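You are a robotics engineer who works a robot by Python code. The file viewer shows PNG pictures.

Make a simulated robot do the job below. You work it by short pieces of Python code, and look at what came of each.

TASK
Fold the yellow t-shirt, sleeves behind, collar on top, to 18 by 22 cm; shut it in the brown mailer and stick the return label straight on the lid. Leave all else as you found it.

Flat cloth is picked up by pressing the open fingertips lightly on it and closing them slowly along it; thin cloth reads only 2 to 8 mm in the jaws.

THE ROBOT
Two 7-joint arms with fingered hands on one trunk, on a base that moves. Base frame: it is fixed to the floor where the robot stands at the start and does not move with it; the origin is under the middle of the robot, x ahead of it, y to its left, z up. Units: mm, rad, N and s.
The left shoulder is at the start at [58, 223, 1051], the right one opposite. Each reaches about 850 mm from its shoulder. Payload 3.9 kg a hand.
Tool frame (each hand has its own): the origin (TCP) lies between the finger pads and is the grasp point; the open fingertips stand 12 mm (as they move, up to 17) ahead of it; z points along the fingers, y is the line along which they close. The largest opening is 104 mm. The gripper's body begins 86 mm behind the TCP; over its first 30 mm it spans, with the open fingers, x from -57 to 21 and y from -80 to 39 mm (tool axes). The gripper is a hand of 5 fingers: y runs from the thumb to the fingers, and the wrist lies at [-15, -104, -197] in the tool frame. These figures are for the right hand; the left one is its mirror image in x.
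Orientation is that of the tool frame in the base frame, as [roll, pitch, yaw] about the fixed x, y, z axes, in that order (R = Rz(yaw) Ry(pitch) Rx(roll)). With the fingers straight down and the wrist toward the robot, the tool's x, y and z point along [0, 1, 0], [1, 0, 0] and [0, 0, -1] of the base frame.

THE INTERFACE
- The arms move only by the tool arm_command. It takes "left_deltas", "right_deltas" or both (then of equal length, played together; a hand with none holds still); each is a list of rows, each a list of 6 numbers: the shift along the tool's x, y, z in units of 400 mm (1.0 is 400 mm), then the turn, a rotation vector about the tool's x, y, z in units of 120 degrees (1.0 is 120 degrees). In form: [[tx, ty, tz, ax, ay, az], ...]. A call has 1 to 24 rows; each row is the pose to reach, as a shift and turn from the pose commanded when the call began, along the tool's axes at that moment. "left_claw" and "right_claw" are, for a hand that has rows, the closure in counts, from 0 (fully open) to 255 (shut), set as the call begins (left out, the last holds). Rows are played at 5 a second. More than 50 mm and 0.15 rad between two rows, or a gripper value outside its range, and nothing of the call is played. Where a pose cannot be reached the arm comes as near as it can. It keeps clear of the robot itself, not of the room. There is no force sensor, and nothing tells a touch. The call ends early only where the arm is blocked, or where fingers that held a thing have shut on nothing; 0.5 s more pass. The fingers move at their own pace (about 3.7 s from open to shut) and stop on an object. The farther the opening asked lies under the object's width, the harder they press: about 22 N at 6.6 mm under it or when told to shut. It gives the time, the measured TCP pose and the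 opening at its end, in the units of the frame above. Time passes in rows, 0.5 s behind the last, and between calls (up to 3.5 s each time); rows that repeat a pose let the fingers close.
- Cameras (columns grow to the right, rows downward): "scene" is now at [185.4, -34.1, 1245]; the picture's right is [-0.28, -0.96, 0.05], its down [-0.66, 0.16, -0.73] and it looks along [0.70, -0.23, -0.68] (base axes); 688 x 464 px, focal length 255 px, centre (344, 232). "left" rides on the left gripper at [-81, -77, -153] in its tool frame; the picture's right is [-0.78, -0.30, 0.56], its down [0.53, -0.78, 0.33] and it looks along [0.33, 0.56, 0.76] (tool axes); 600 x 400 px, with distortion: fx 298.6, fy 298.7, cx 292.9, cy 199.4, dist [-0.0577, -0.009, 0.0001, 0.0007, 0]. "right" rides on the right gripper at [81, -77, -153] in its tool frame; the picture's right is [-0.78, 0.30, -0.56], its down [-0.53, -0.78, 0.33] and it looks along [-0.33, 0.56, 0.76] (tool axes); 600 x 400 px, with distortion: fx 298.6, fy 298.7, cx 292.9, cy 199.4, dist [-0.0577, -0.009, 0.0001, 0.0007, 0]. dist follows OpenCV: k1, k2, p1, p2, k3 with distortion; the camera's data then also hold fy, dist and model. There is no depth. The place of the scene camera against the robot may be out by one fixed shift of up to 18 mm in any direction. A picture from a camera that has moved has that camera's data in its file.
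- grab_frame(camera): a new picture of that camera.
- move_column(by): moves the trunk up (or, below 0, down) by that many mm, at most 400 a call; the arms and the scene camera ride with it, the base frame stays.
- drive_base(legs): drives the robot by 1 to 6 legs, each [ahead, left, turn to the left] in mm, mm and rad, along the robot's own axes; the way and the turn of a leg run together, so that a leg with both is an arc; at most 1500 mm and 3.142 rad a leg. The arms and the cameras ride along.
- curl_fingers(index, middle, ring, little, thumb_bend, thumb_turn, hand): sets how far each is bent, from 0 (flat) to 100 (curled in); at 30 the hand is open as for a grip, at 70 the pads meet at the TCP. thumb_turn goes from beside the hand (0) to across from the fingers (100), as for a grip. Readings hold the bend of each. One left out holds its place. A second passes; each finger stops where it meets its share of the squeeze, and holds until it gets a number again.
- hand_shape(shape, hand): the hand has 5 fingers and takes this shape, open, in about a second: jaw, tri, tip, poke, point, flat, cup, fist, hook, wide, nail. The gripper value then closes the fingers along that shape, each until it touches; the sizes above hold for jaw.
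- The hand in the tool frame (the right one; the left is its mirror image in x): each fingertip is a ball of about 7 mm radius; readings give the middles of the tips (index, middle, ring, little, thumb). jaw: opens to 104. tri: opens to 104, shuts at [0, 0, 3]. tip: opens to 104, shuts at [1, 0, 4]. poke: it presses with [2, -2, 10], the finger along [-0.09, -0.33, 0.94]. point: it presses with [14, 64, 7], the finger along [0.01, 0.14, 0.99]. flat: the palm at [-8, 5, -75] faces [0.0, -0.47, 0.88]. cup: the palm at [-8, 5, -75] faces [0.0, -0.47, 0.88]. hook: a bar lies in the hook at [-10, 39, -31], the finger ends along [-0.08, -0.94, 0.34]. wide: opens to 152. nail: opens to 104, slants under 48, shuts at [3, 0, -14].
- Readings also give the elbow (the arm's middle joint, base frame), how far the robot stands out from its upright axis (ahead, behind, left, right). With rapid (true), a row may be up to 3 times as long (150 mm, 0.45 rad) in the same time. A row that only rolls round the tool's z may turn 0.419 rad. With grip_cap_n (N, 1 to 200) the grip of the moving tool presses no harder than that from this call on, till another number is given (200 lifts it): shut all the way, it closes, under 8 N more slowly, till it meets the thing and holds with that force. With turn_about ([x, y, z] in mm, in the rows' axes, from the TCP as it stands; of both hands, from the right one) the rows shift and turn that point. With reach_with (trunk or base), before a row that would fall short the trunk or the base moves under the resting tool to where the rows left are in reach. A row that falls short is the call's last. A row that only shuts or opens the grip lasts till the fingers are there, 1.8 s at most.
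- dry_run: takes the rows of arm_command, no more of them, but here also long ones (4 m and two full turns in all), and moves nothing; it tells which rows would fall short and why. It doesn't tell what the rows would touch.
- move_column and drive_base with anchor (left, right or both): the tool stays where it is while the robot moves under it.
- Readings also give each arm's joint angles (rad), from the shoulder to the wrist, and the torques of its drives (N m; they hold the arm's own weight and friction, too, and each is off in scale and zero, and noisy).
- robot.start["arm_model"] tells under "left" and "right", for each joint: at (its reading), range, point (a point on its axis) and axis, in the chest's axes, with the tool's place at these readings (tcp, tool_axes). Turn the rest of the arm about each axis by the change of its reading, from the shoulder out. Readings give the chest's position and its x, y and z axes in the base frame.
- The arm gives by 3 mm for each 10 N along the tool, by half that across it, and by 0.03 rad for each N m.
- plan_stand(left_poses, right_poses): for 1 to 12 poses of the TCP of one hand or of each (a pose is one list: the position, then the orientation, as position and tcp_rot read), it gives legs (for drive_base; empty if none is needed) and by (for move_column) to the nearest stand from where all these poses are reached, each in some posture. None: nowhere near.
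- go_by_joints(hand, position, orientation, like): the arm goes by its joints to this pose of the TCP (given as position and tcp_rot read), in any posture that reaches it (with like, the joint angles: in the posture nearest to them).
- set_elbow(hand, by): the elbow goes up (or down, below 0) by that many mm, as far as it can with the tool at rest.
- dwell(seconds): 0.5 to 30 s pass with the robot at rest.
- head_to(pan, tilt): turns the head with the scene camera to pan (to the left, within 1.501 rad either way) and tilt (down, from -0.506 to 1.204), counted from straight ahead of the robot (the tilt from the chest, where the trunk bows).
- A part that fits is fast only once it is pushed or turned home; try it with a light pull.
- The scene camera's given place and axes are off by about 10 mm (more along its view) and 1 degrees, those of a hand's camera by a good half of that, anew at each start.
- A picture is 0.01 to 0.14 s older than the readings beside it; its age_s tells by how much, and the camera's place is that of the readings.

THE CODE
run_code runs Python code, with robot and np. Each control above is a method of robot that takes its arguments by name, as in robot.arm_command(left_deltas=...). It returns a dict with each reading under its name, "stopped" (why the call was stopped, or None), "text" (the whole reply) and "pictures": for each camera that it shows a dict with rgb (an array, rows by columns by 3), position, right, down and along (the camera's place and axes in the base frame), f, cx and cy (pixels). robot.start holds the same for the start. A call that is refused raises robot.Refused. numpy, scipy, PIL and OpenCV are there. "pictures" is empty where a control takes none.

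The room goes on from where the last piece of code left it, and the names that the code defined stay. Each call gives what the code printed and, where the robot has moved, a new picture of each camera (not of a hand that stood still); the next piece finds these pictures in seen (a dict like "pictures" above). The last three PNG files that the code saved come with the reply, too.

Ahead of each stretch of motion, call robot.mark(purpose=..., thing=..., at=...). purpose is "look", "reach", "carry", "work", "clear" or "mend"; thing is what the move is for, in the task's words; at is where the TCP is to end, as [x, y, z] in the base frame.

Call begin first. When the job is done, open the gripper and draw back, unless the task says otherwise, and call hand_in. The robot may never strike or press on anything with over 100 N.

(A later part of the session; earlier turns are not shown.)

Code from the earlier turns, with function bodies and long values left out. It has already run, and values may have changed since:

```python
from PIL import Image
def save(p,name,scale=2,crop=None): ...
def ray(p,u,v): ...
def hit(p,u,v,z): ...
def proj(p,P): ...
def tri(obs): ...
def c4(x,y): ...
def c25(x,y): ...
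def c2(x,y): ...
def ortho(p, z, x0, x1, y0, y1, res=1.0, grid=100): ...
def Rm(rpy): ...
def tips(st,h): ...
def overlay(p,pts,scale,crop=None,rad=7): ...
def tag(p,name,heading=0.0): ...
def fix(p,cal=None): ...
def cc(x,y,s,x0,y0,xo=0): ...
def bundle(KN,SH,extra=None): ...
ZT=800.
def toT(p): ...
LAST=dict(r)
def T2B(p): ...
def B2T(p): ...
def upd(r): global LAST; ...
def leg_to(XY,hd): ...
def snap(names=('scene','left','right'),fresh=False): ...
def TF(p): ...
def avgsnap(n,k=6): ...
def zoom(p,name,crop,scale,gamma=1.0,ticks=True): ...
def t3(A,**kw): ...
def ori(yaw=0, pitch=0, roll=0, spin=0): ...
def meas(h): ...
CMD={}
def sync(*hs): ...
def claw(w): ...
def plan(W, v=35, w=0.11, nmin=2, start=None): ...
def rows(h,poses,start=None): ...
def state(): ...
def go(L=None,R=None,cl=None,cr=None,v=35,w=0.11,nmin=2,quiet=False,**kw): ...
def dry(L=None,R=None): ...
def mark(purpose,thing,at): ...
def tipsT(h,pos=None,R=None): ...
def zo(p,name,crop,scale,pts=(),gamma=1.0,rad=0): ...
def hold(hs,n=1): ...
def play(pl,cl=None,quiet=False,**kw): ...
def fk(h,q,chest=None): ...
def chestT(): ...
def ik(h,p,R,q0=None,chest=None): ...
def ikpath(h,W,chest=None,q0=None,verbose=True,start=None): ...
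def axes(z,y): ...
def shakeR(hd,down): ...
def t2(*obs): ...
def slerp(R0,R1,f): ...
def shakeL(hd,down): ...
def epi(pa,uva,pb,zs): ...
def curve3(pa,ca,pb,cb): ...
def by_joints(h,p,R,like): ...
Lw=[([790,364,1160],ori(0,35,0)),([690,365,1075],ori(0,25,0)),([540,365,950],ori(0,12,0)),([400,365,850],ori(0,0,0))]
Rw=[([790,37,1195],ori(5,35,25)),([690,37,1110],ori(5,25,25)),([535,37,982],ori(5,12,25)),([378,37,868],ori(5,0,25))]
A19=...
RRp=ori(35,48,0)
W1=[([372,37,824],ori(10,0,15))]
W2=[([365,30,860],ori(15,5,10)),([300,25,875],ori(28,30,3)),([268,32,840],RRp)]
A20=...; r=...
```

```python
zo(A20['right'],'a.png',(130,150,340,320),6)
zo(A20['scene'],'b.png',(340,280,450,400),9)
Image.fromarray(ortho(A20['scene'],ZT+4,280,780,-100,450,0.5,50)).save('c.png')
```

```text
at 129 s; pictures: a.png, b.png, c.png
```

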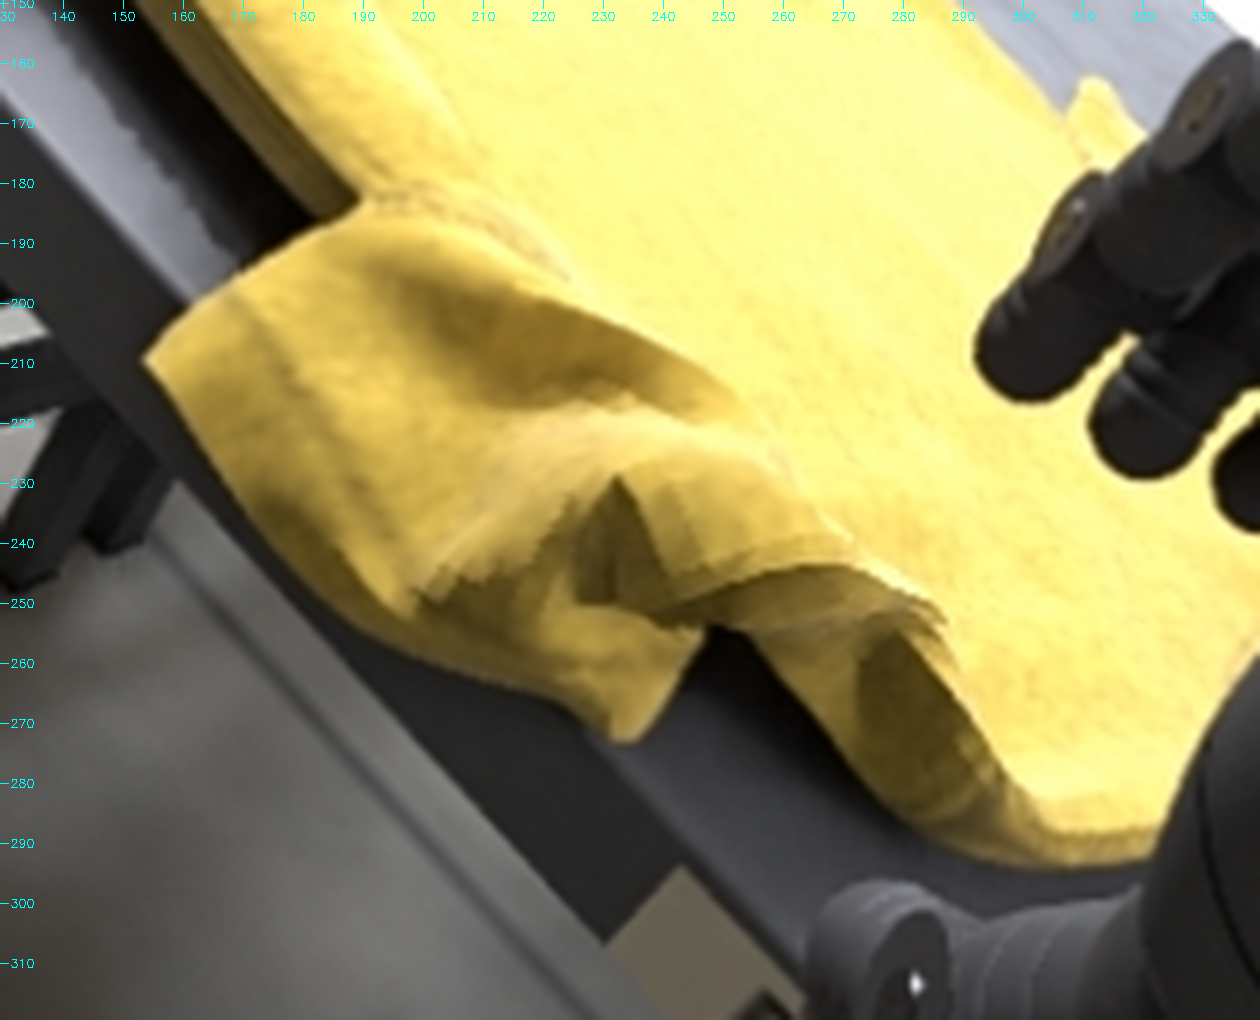

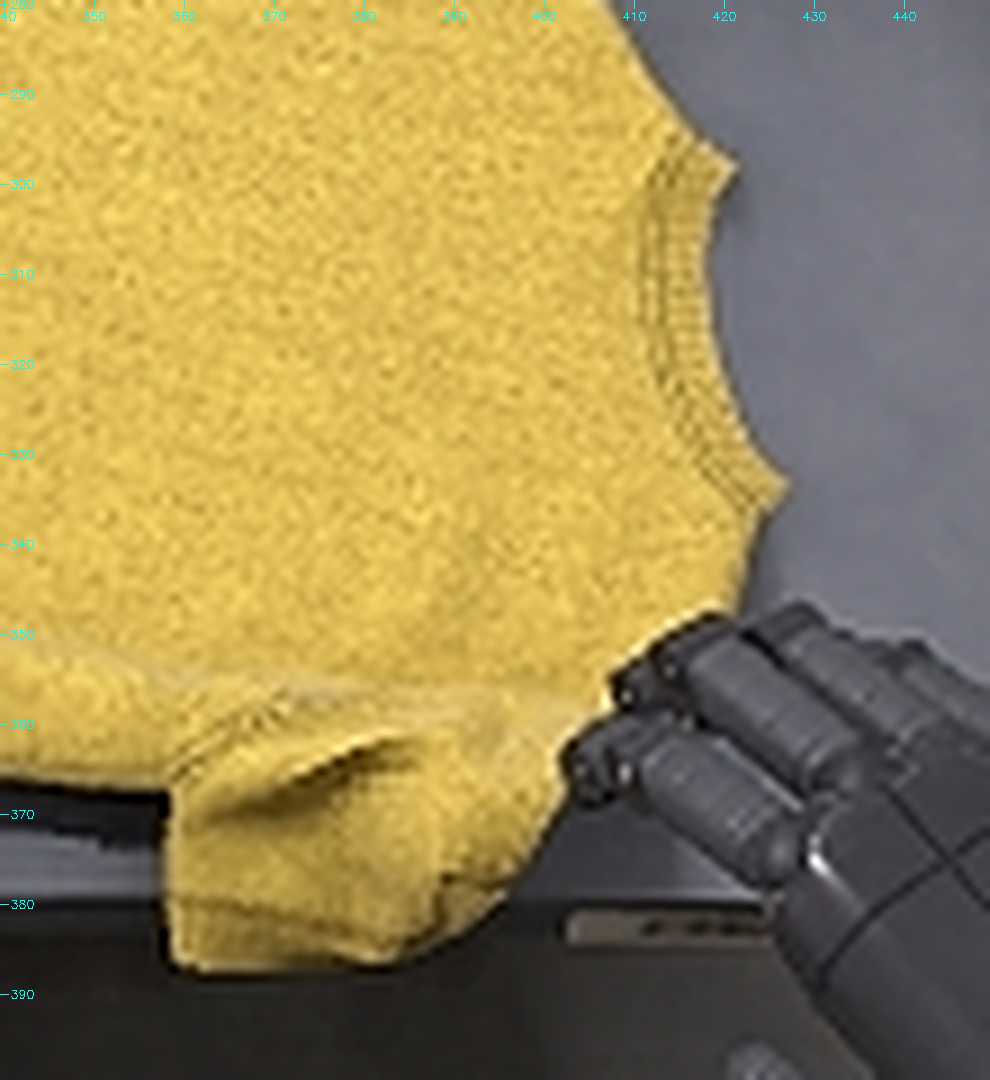

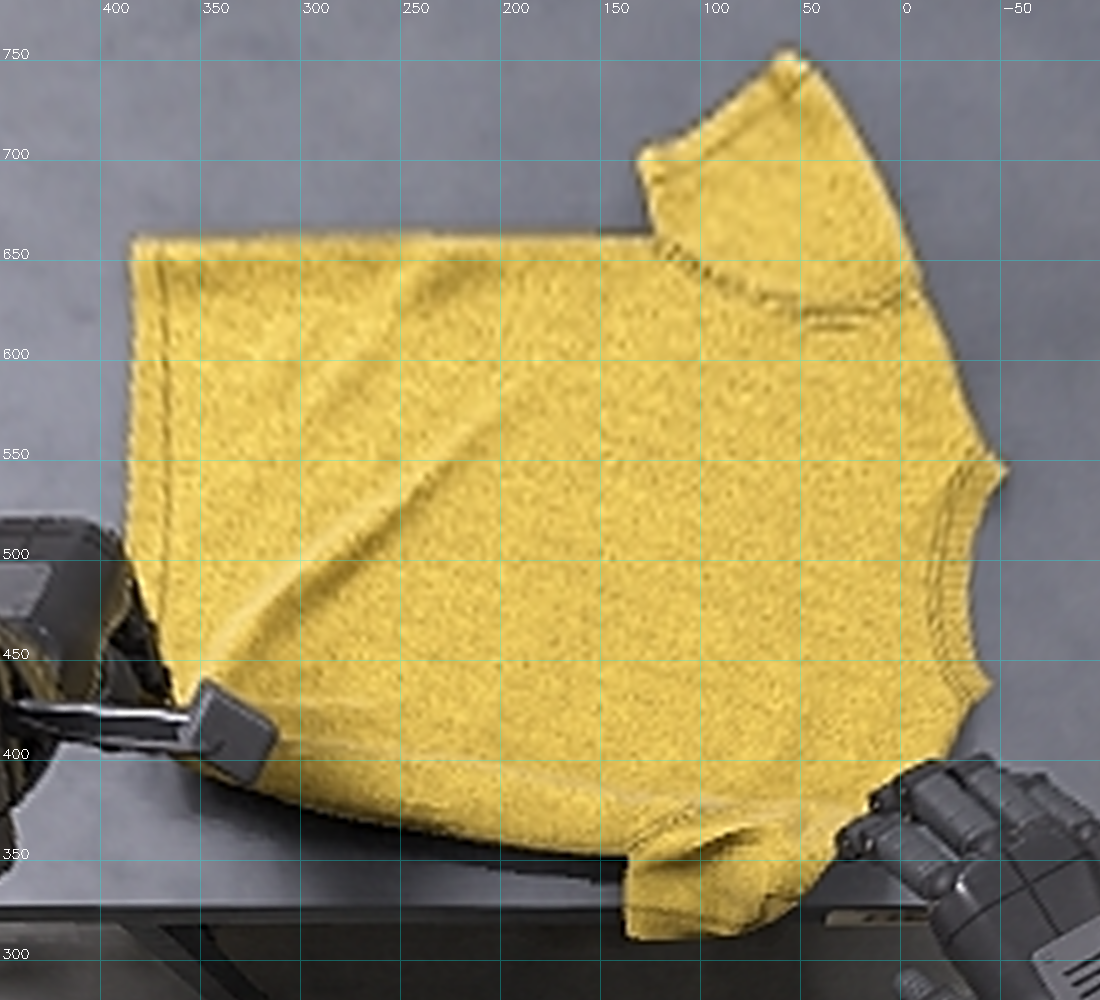

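```python
print(t3(A20,right=(153,209),scene=(359,387)),t3(A20,right=(192,256),scene=(382,387)),t3(A20,right=(233,273),scene=(397,378)),t3(A20,right=(232,220),scene=(384,366)))
RRg=ori(30,55,0)
W=[([283,60,825],RRg),([320,86,805],None)]
ikpath('right',W);r=dry(R=W)
if 'every row is in reach' in r['text']:
    r=go(R=W,v=[22,12])
    P21=snap(fresh=True);zo(TF(P21['right']),'a.png',(160,130,400,370),4)
```

```text
(array([311.9, 136.1, 801.2]), [0.1, 0.1]) (array([313. ,  84.2, 797.7]), [0.6, 0.6]) (array([329.3,  50.5, 803.5]), [2.6, 2.6]) (array([344.7,  82.2, 829.7]), [3.7, 3.7])
right [283.  60. 825.] err 0.0 q [ 0.16  0.9  -1.55  1.83 -1.81 -1.07  2.33] margin 0.67 j7 elb [  61. -294. 1046.] wr [146. -36. 855.]
right [320.  86. 805.] err 0.0 q [ 0.26  0.79 -1.58  1.71 -1.75 -1.04  2.34] margin 0.66 j7 elb [  88. -267. 1025.] wr [183. -10. 835.]
every row is in reach
right fingertips at the last pose, as now bent (base frame): [[281.0, 213.0, 831.0], [293.0, 202.0, 832.0], [305.0, 189.0, 834.0], [310.0, 172.0, 843.0], [259.0, 178.0, 774.0]]
left [398.5 365.9 851.8] err [-1.5  0.9  1.8] rot err 0.002 w 0.0 q [ 1.19  0.92 -1.92  2.13  0.28 -1.14  1.66] elb [ 222.  646. 1176.]
right [319.8  86.4 805.3] err [-0.2  0.4  0.3] rot err 0.002 w 55.5 q [ 0.07  0.77 -1.33  1.72 -1.88 -0.91  2.37] elb [  50. -265. 1014.]
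t 131.7 chest [ -12.  173. 1261.] [-376.0, 16.0]
at 132 s; pictures: scene, right, a.png
```

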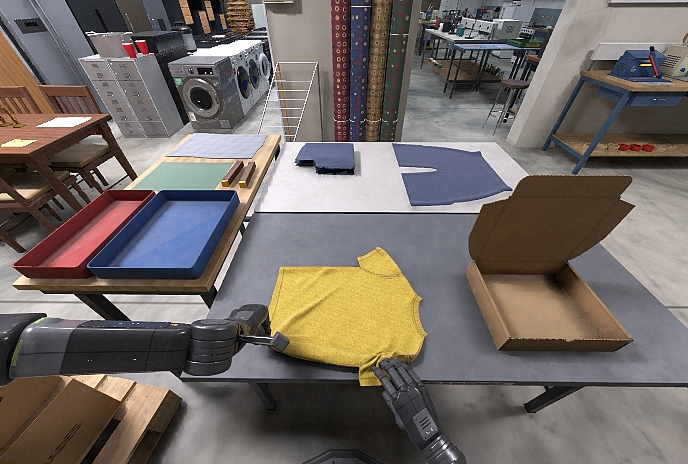

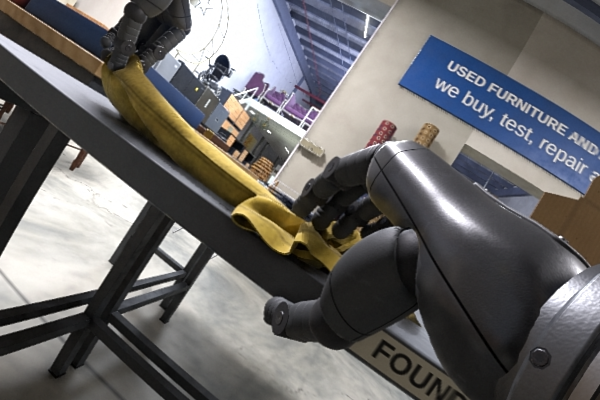

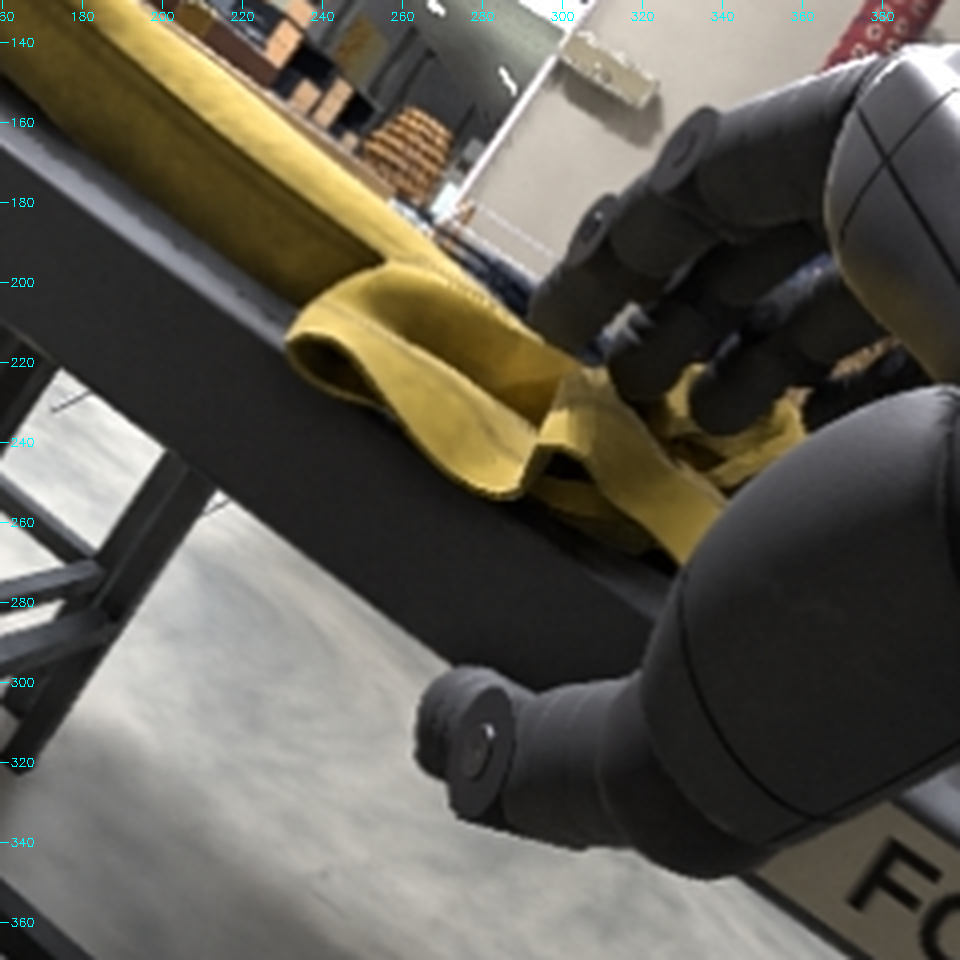

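```python
p0,R0=CMD['right']
ps=[[320,90,805],[320,93,804],[320,93,804],[321,93,805],[321,93,806],[322,93,808],[323,93,810],[324,93,812],[325,93,814],[326,93,815],[326,93,815],[326,93,815]]
r=play({'right':[(np.array(p,float),R0) for p in ps]},{'right':255})
print(LAST['right_fingertips'])
```

```text
left [397.8 365.9 852.2] err [-2.2  0.9  2.2] rot err 0.003 w 0.0 q [ 1.19  0.92 -1.92  2.13  0.28 -1.14  1.66] elb [ 222.  646. 1176.]
right [322.3  93.4 814.2] err [-3.7  0.4 -0.8] rot err 0.008 w 0.0 q [ 0.07  0.77 -1.31  1.76 -1.85 -0.87  2.33] elb [  50. -265. 1014.]
t 134.2 chest [ -13.  173. 1261.] [-376.0, 16.0]
[[7.2, 2.1, 3.9], [-10.7, -0.3, 5.0], [-28.5, 0.1, 0.8], [-43.3, 2.3, -12.2], [1.0, -11.6, 5.5]]
at 134 s; pictures: scene, right
```

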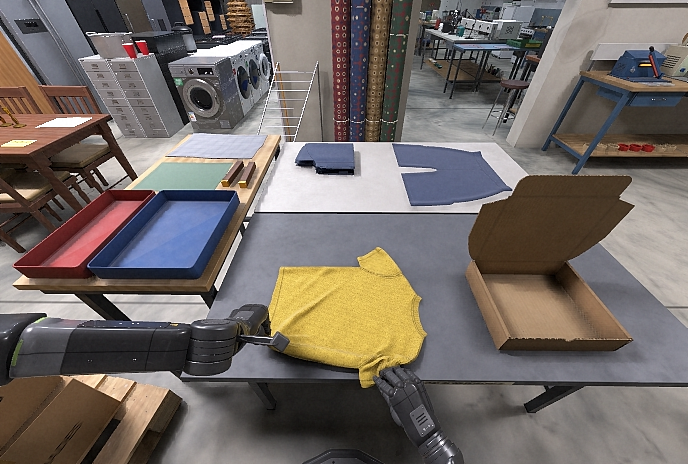

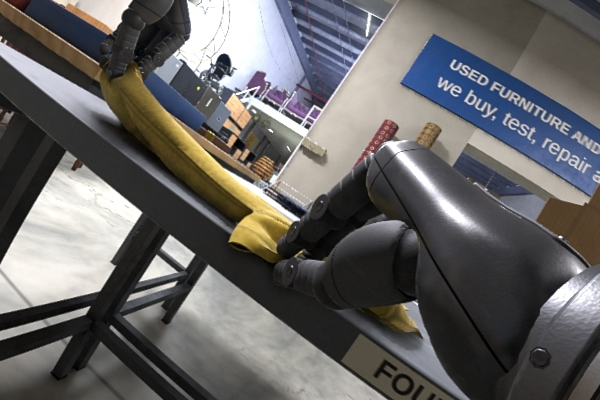

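```python
mark('work','yellow t-shirt sleeve',[325,90,885])
r=go(L=[([392,366,845],None),([368,366,820],ori(0,5,0))],R=[([313,91,824],None),([322,90,880],ori(22,40,0))],v=[10,16],quiet=True)
mark('reach','yellow t-shirt hem corner',[320,365,808])
W=[([362,368,858],ori(0,8,0)),([295,378,868],ori(-12,32,0))]
ikpath('left',W+[([280,385,825],ori(-15,52,0)),([320,368,805],None)])
pl=plan({'left':W},v=20);pl['left']=[CMD['left']]*4+pl['left']
r=play(pl,{'left':claw(56)})
P22={k:avgsnap(k,3) for k in ('scene','left','right')};A22={k:TF(v) for k,v in P22.items()}
```

```text
left [362. 368. 858.] err 0.0 q [ 0.86  1.01 -1.7   2.27 -0.04 -1.26  1.65] margin 0.24 j4 elb [ 169.  664. 1134.] wr [ 270.  383. 1000.]
left [295. 378. 868.] err 0.0 q [ 0.29  1.19 -1.57  2.3  -1.04 -1.11  1.9 ] margin 0.21 j4 elb [  65.  694. 1127.] wr [160. 422. 960.]
left [280. 385. 825.] err 0.0 q [ 0.1   1.04 -1.56  1.88 -1.65 -1.28  2.32] margin 0.63 j4 elb [  45.  669. 1078.] wr [125. 442. 863.]
left [320. 368. 805.] err 0.0 q [ 0.13  0.94 -1.47  1.78 -1.62 -1.18  2.33] margin 0.67 j7 elb [  55.  651. 1054.] wr [165. 425. 843.]
left [293.7 379.5 869.3] err [-1.3  1.5  1.3] rot err 0.003 w 55.1 q [ 0.78  1.15 -2.14  2.3  -1.02 -1.29  2.03] elb [ 126.  688. 1147.]
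right [321.7  90.5 879.8] err [-0.3  0.5 -0.2] rot err 0.002 w 0.0 q [ 0.01  0.83 -1.18  2.21 -1.1  -0.86  1.57] elb [  37. -280. 1028.]
t 140.8 chest [ -13.  173. 1261.] [-376.0, 16.0]
at 141 s; pictures: scene, right, left
```

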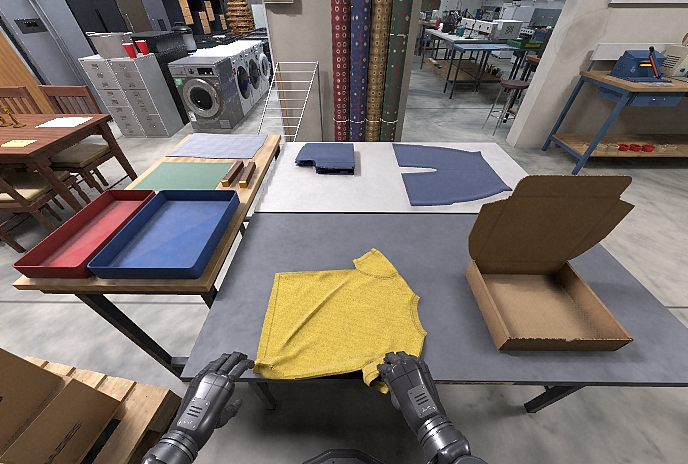

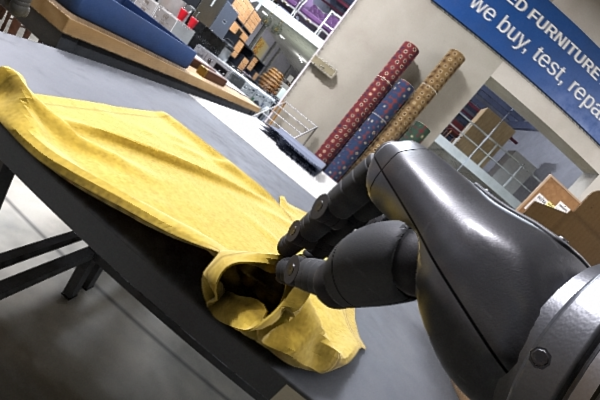

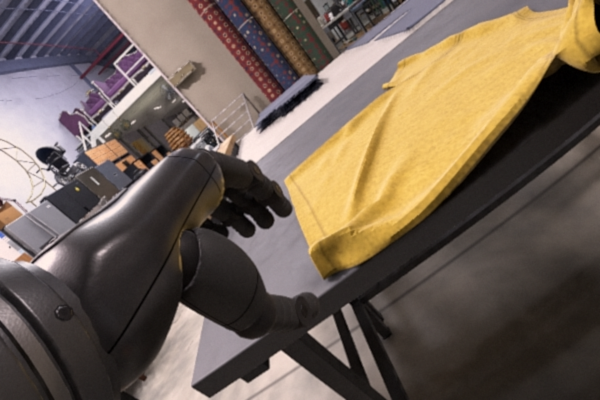

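```python
zo(A22['left'],'a.png',(270,150,480,310),6)
zo(A22['right'],'b.png',(0,50,380,390),3.5,gamma=0.8)
Image.fromarray(ortho(A22['scene'],ZT+4,280,780,-100,450,0.5,50)).save('c.png')
```

```text
at 141 s; pictures: a.png, b.png, c.png
```

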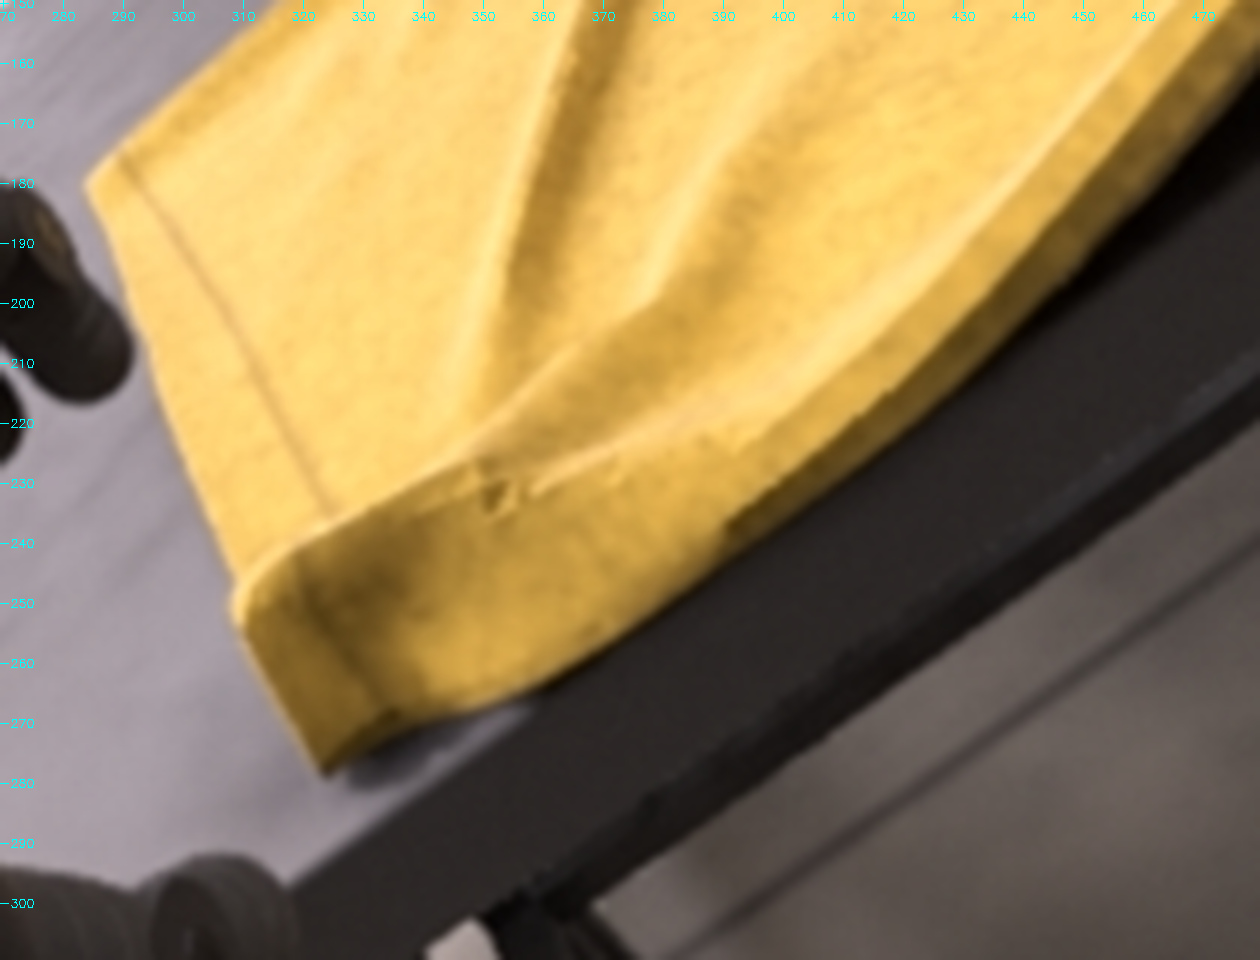

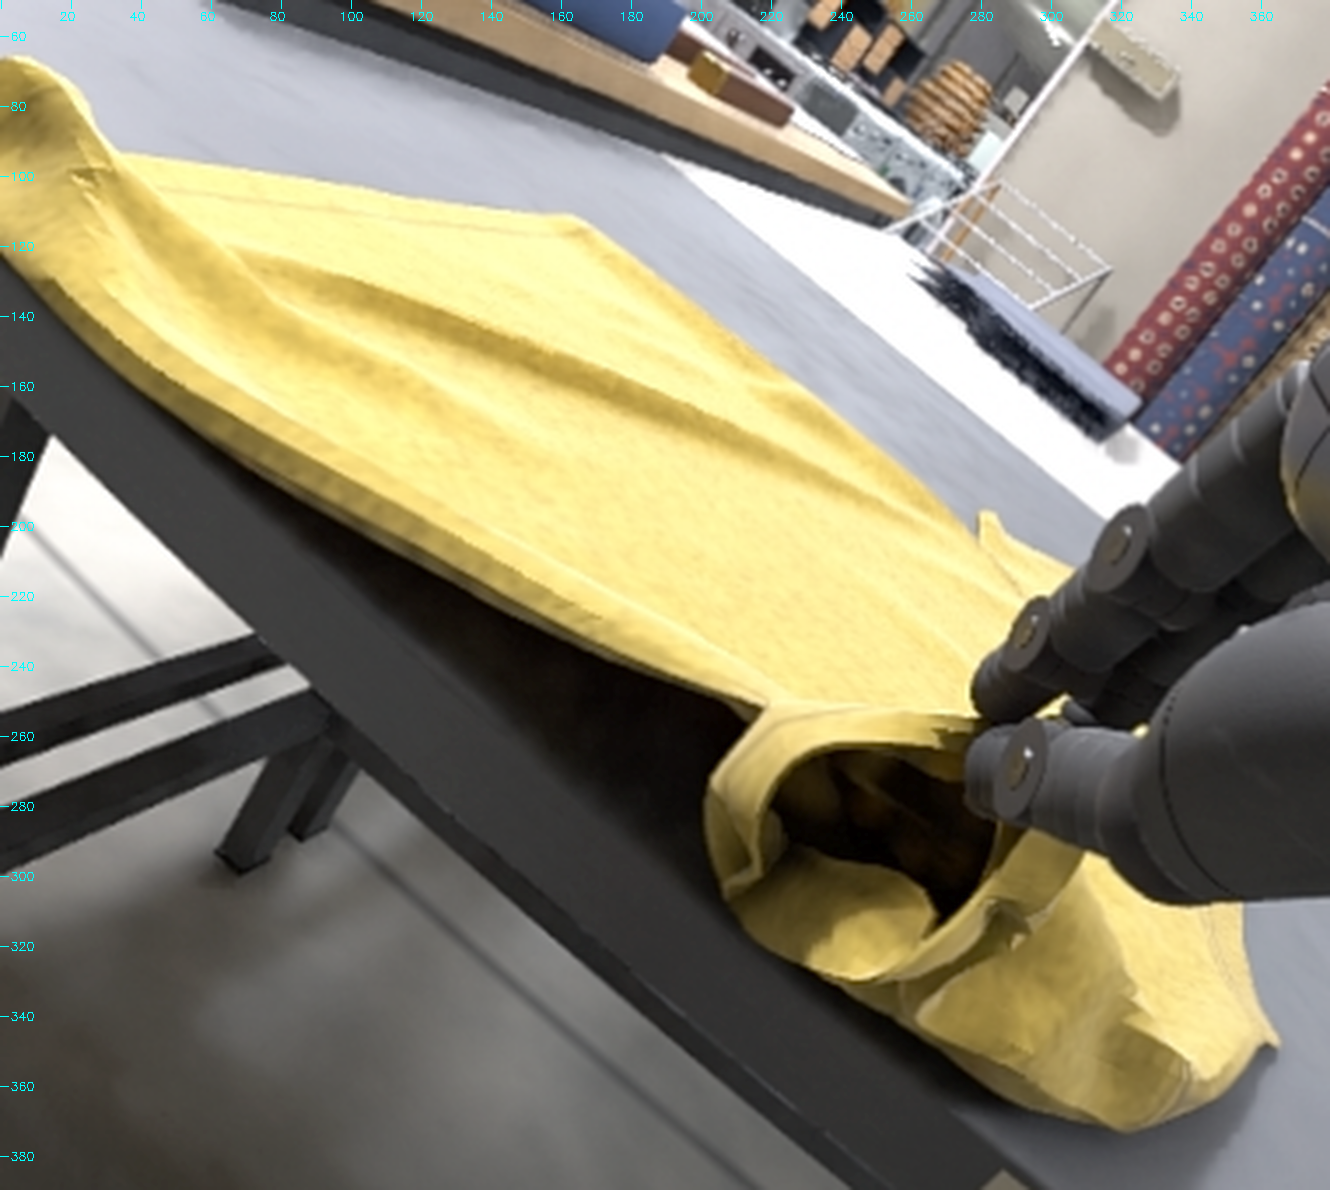

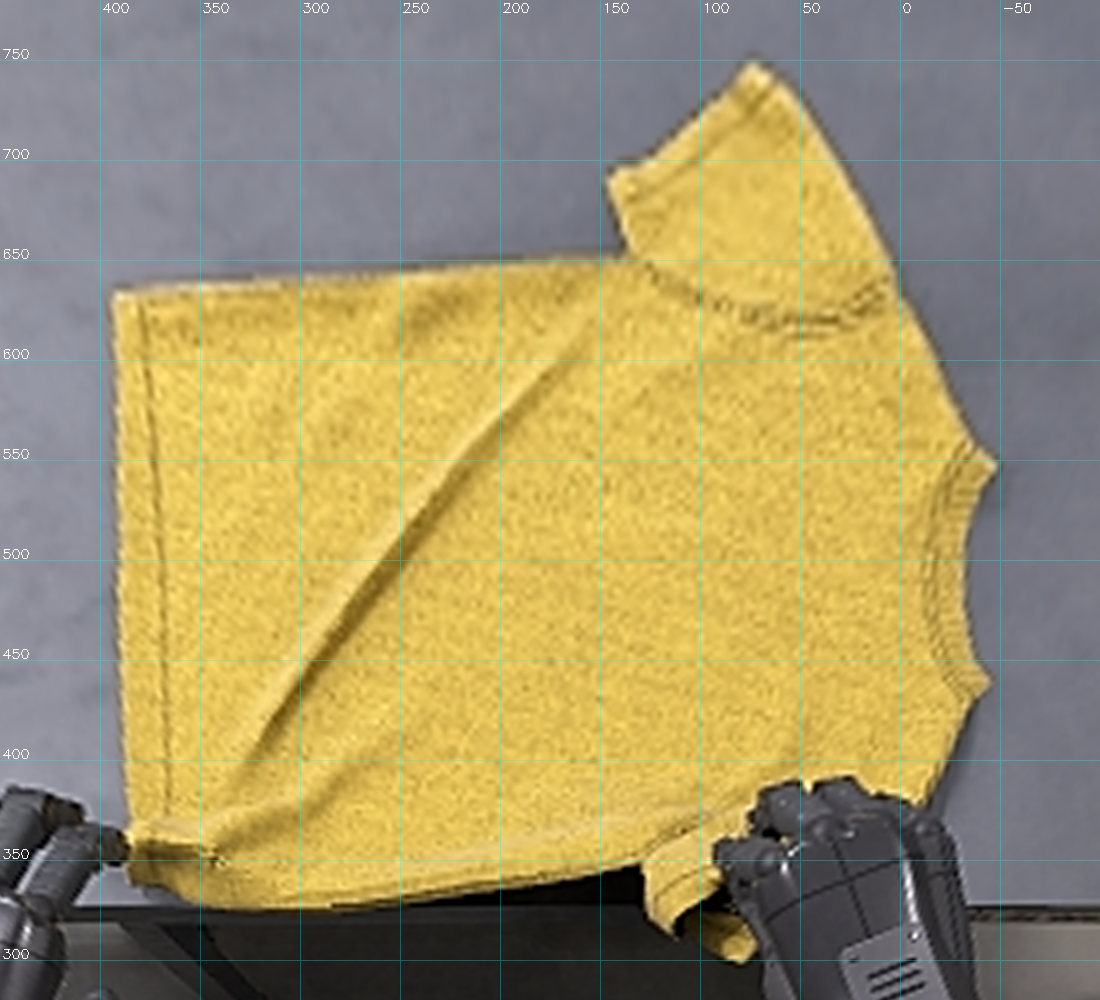

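```python
RLg=ori(0,38,0)
W=[([300,352,825],RLg),([319,347,793],None)]
ikpath('left',W);r=dry(L=W)
if 'every row is in reach' in r['text']:
    mark('reach','yellow t-shirt hem corner',[319,347,810])
    r=go(L=W,v=[20,10])
    P23=snap(['left'],fresh=True);zo(TF(P23['left']),'a.png',(200,130,440,370),4)
    zs=[793,794,795.5,797.5,799.5,801.5,803.5,805.5,807.5,809.5,810.5,811,811]
    r=play({'left':[(np.array([319,347,z],float),RLg) for z in zs]},{'left':255})
    print(LAST['left_fingertips'])
```

```text
left [300. 352. 825.] err 0.0 q [ 0.22  0.89 -1.6   2.08 -1.13 -1.42  1.92] margin 0.43 j4 elb [  74.  640. 1045.] wr [149. 367. 902.]
left [319. 347. 793.] err 0.0 q [ 0.11  0.82 -1.41  1.94 -1.16 -1.27  1.94] margin 0.57 j4 elb [  54.  623. 1025.] wr [168. 362. 870.]
every row is in reach
left fingertips at the last pose, as now bent (base frame): [[208.0, 441.0, 813.0], [203.0, 457.0, 813.0], [196.0, 472.0, 816.0], [184.0, 484.0, 826.0], [153.0, 428.0, 770.0]]
left [318.  347.7 794.5] err [-1.   0.7  1.5] rot err 0.004 w 55.1 q [ 0.6   0.78 -2.04  1.96 -0.96 -1.6   2.12] elb [ 159.  613. 1053.]
right [321.9  90.1 879.7] err [-0.1  0.1 -0.3] rot err 0.002 w 0.0 q [ 0.01  0.83 -1.18  2.21 -1.1  -0.86  1.57] elb [  38. -281. 1028.]
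t 142.7 chest [ -13.  173. 1261.] [-376.0, 16.0]
left [318.3 347.9 812.1] err [-0.7  0.9  1.1] rot err 0.005 w 1.1 q [ 0.61  0.8  -2.03  2.02 -0.96 -1.61  2.08] elb [ 158.  620. 1060.]
right [321.8  90.2 879.8] err [-0.2  0.2 -0.2] rot err 0.002 w 0.0 q [ 0.01  0.83 -1.18  2.21 -1.1  -0.86  1.57] elb [  37. -280. 1028.]
t 149.0 chest [ -13.  173. 1261.] [-376.0, 16.0]
[[-6.5, 17.2, 4.8], [11.6, 16.8, 2.6], [28.5, 9.5, -1.2], [43.2, 13.0, -12.7], [-0.2, 3.7, 1.3]]
at 149 s; pictures: scene, left, a.png
```

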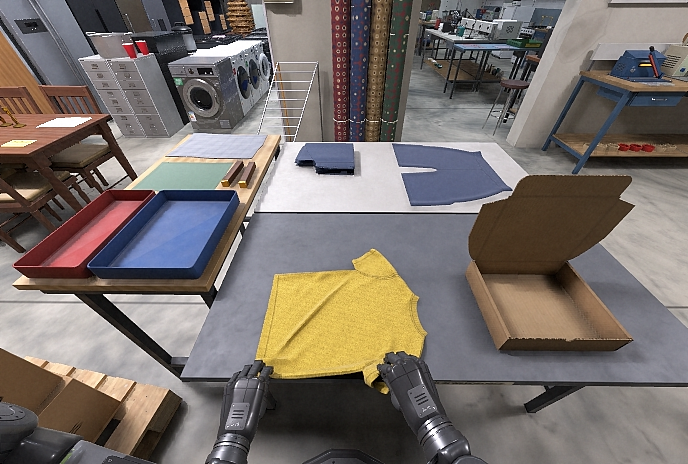

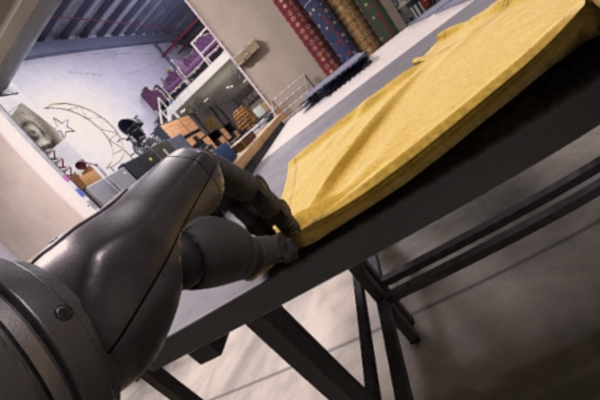

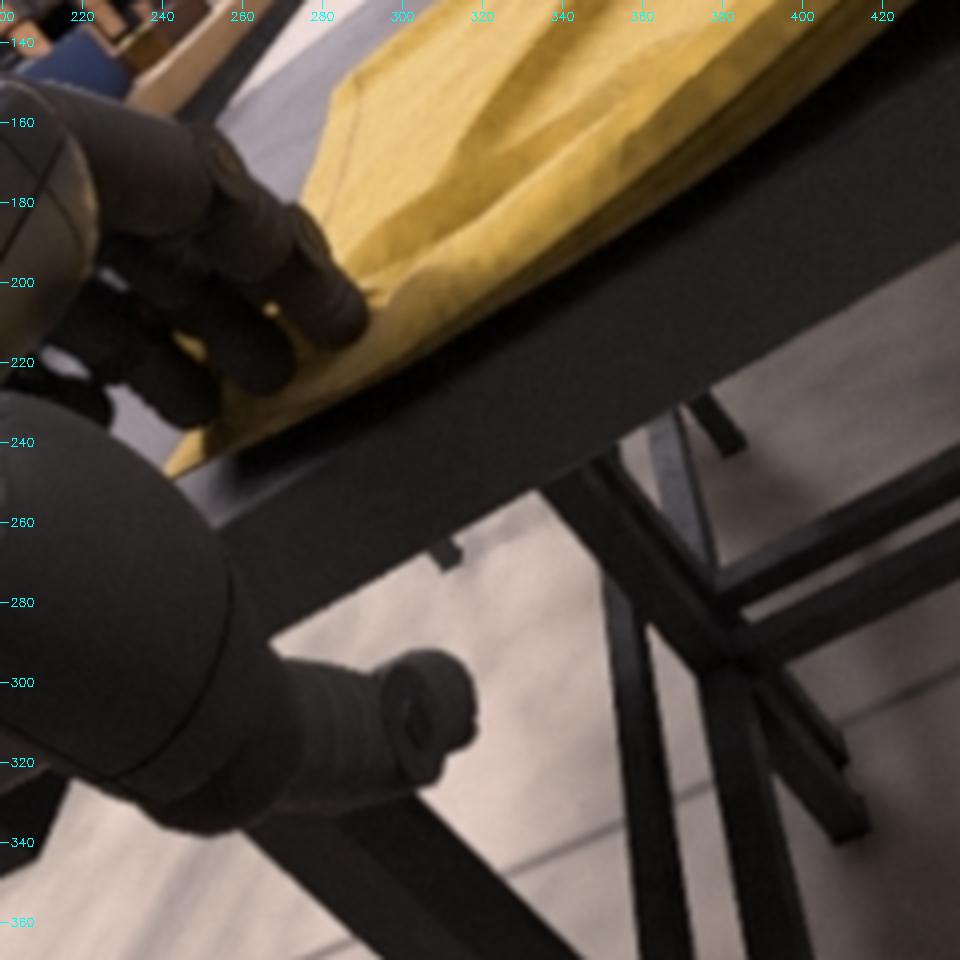

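```python
Lw=[([328,348,832],ori(0,35,0)),([352,349,858],ori(0,20,0)),([388,350,868],ori(0,0,0)),([422,351,858],ori(0,-18,0)),([442,351,836],ori(0,-30,0))]
Rw=[([330,90,900],ori(20,35,0)),([358,90,926],ori(15,20,0)),([410,90,938],ori(8,0,0)),([480,90,910],ori(2,-18,0)),([528,90,850],ori(0,-30,0))]
ikpath('left',Lw);ikpath('right',Rw)
r=dry(L=Lw,R=Rw)
if 'every row is in reach' in r['text']:
    mark('work','yellow t-shirt',[528,90,850])
    r=go(L=Lw,R=Rw,v=18,w=0.09)
    P24={k:avgsnap(k,3) for k in ('scene','left','right')};A24={k:TF(v) for k,v in P24.items()}
    Image.fromarray(ortho(A24['scene'],ZT+8,300,780,-100,450,0.5,50)).save('c.png')
```

```text
left [328. 348. 832.] err 0.0 q [ 0.34  0.89 -1.61  2.11 -0.97 -1.38  1.87] margin 0.40 j4 elb [  98.  640. 1052.] wr [182. 363. 917.]
left [352. 349. 858.] err 0.0 q [ 0.43  0.95 -1.42  2.27 -0.45 -1.31  1.6 ] margin 0.24 j4 elb [ 115.  651. 1073.] wr [233. 364. 978.]
left [388. 350. 868.] err 0.0 q [ 0.71  0.91 -1.32  2.19  0.27 -1.31  1.34] margin 0.33 j4 elb [ 169.  644. 1099.] wr [ 317.  365. 1021.]
left [422. 351. 858.] err 0.0 q [ 0.92  0.8  -1.34  1.88  0.77 -1.31  1.11] margin 0.63 j4 elb [ 221.  618. 1117.] wr [ 402.  366. 1026.]
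left [442. 351. 836.] err 0.0 q [ 1.02  0.68 -1.42  1.58  1.04 -1.31  0.93] margin 0.70 j6 elb [ 254.  588. 1124.] wr [ 457.  366. 1004.]
right [330.  90. 900.] err 0.0 q [ 0.09  0.83 -1.17  2.31 -0.83 -0.95  1.38] margin 0.21 j4 elb [  54. -279. 1029.] wr [197.  26. 985.]
right [358.  90. 926.] err 0.0 q [ 0.31  0.72 -1.09  2.39 -0.24 -1.29  1.07] margin 0.12 j4 elb [ 114. -252. 1019.] wr [ 246.   45. 1046.]
right [410.  90. 938.] err 0.0 q [ 0.9   0.65 -1.29  2.17  0.44 -1.52  1.23] margin 0.34 j4 elb [ 241. -232. 1097.] wr [ 341.   65. 1091.]
right [480.  90. 910.] err 0.0 q [ 1.15  0.51 -1.42  1.66  0.91 -1.4   1.13] margin 0.61 j6 elb [ 297. -192. 1145.] wr [ 460.   74. 1078.]
right [528.  90. 850.] err 0.0 q [ 1.16  0.3  -1.45  1.1   1.13 -1.3   0.83] margin 0.70 j2 elb [ 318. -126. 1136.] wr [ 543.   75. 1019.]
every row is in reach
left fingertips at the last pose, as now bent (base frame): [[307.0, 482.0, 824.0], [300.0, 497.0, 826.0], [291.0, 512.0, 833.0], [294.0, 529.0, 841.0], [294.0, 484.0, 833.0]]
right fingertips at the last pose, as now bent (base frame): [[463.0, 273.0, 845.0], [466.0, 256.0, 846.0], [474.0, 241.0, 850.0], [486.0, 230.0, 859.0], [454.0, 265.0, 851.0]]
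left [441.5 351.6 837.1] err [-0.5  0.6  1.1] rot err 0.003 w 0.7 q [ 1.24  0.7  -1.74  1.61  1.18 -1.14  1.03] elb [ 277.  590. 1174.]
right [528.   90.3 849.8] err [ 0.   0.3 -0.2] rot err 0.003 w 0.0 q [ 0.86  0.18 -0.84  1.13  0.63 -1.57  0.63] elb [ 283.  -95. 1059.]
t 154.1 chest [  -9.  174. 1261.] [-376.0, 16.0]
at 158 s; pictures: scene, right, left, c.png
```

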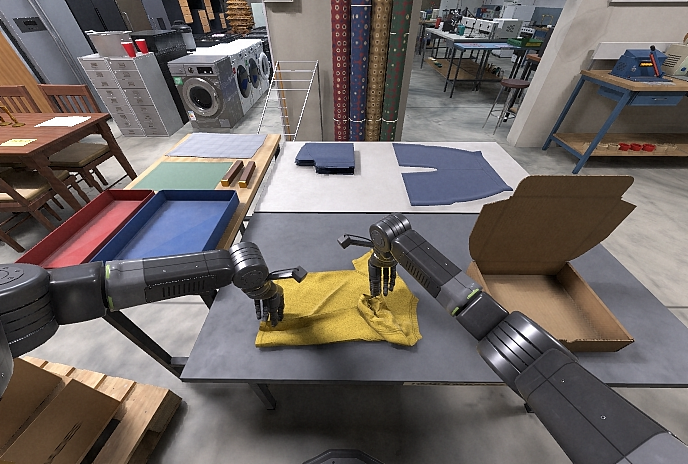

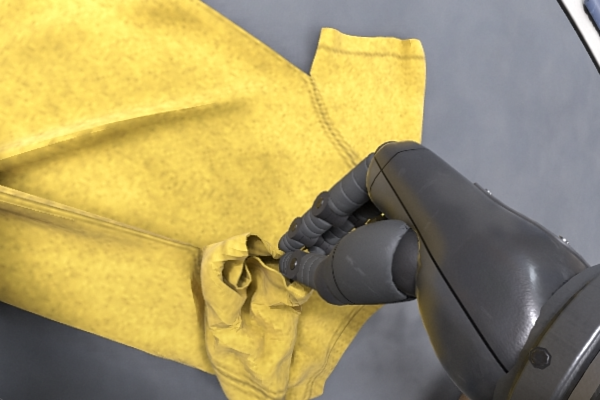

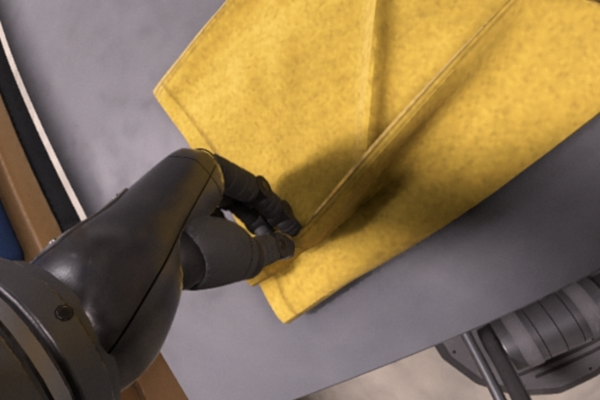

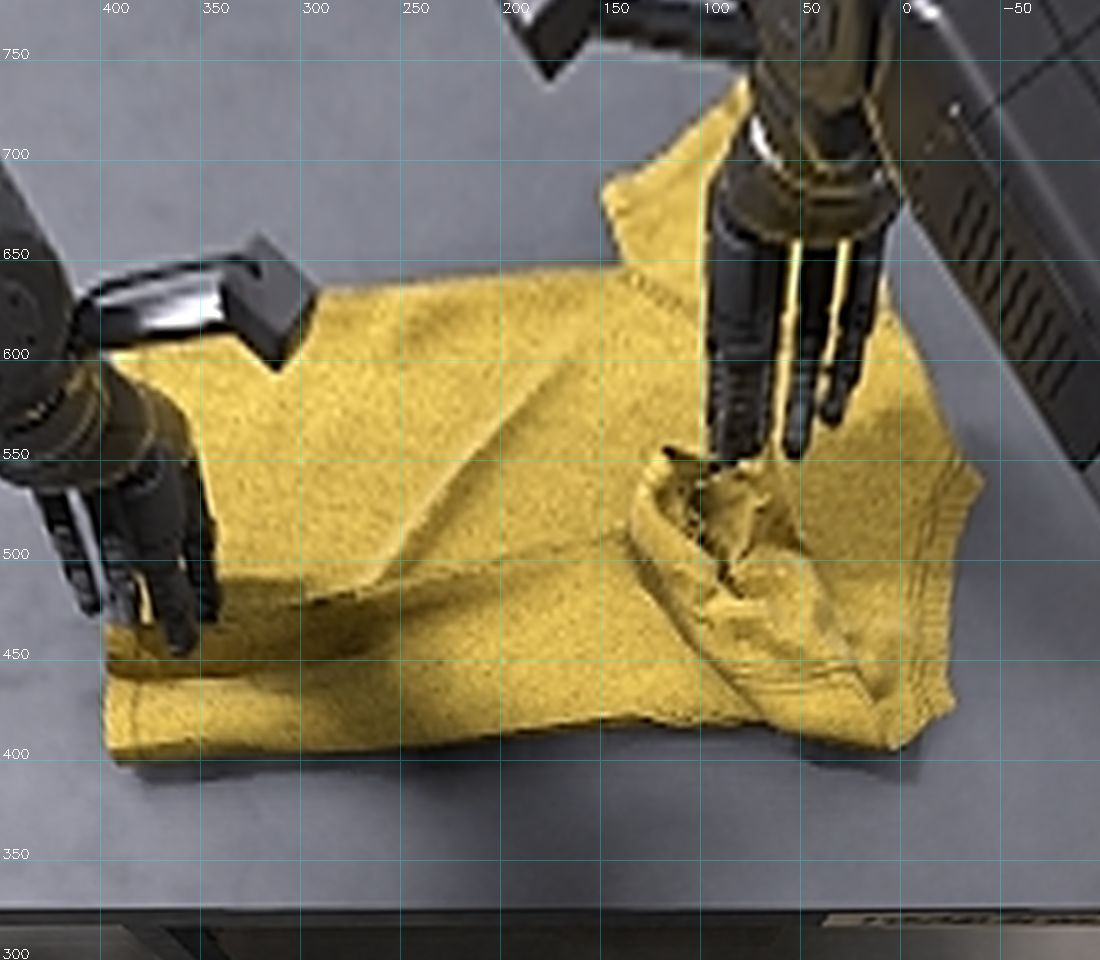

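```python
zo(A24['right'],'a.png',(150,190,420,400),5,gamma=1.2)
Image.fromarray(ortho(A24['left'],ZT+8,330,680,150,450,0.4,50)).save('b.png')
Image.fromarray(ortho(A24['right'],ZT+10,380,780,-60,340,0.4,50)).save('c.png')
```

```text
at 158 s; pictures: a.png, b.png, c.png
```

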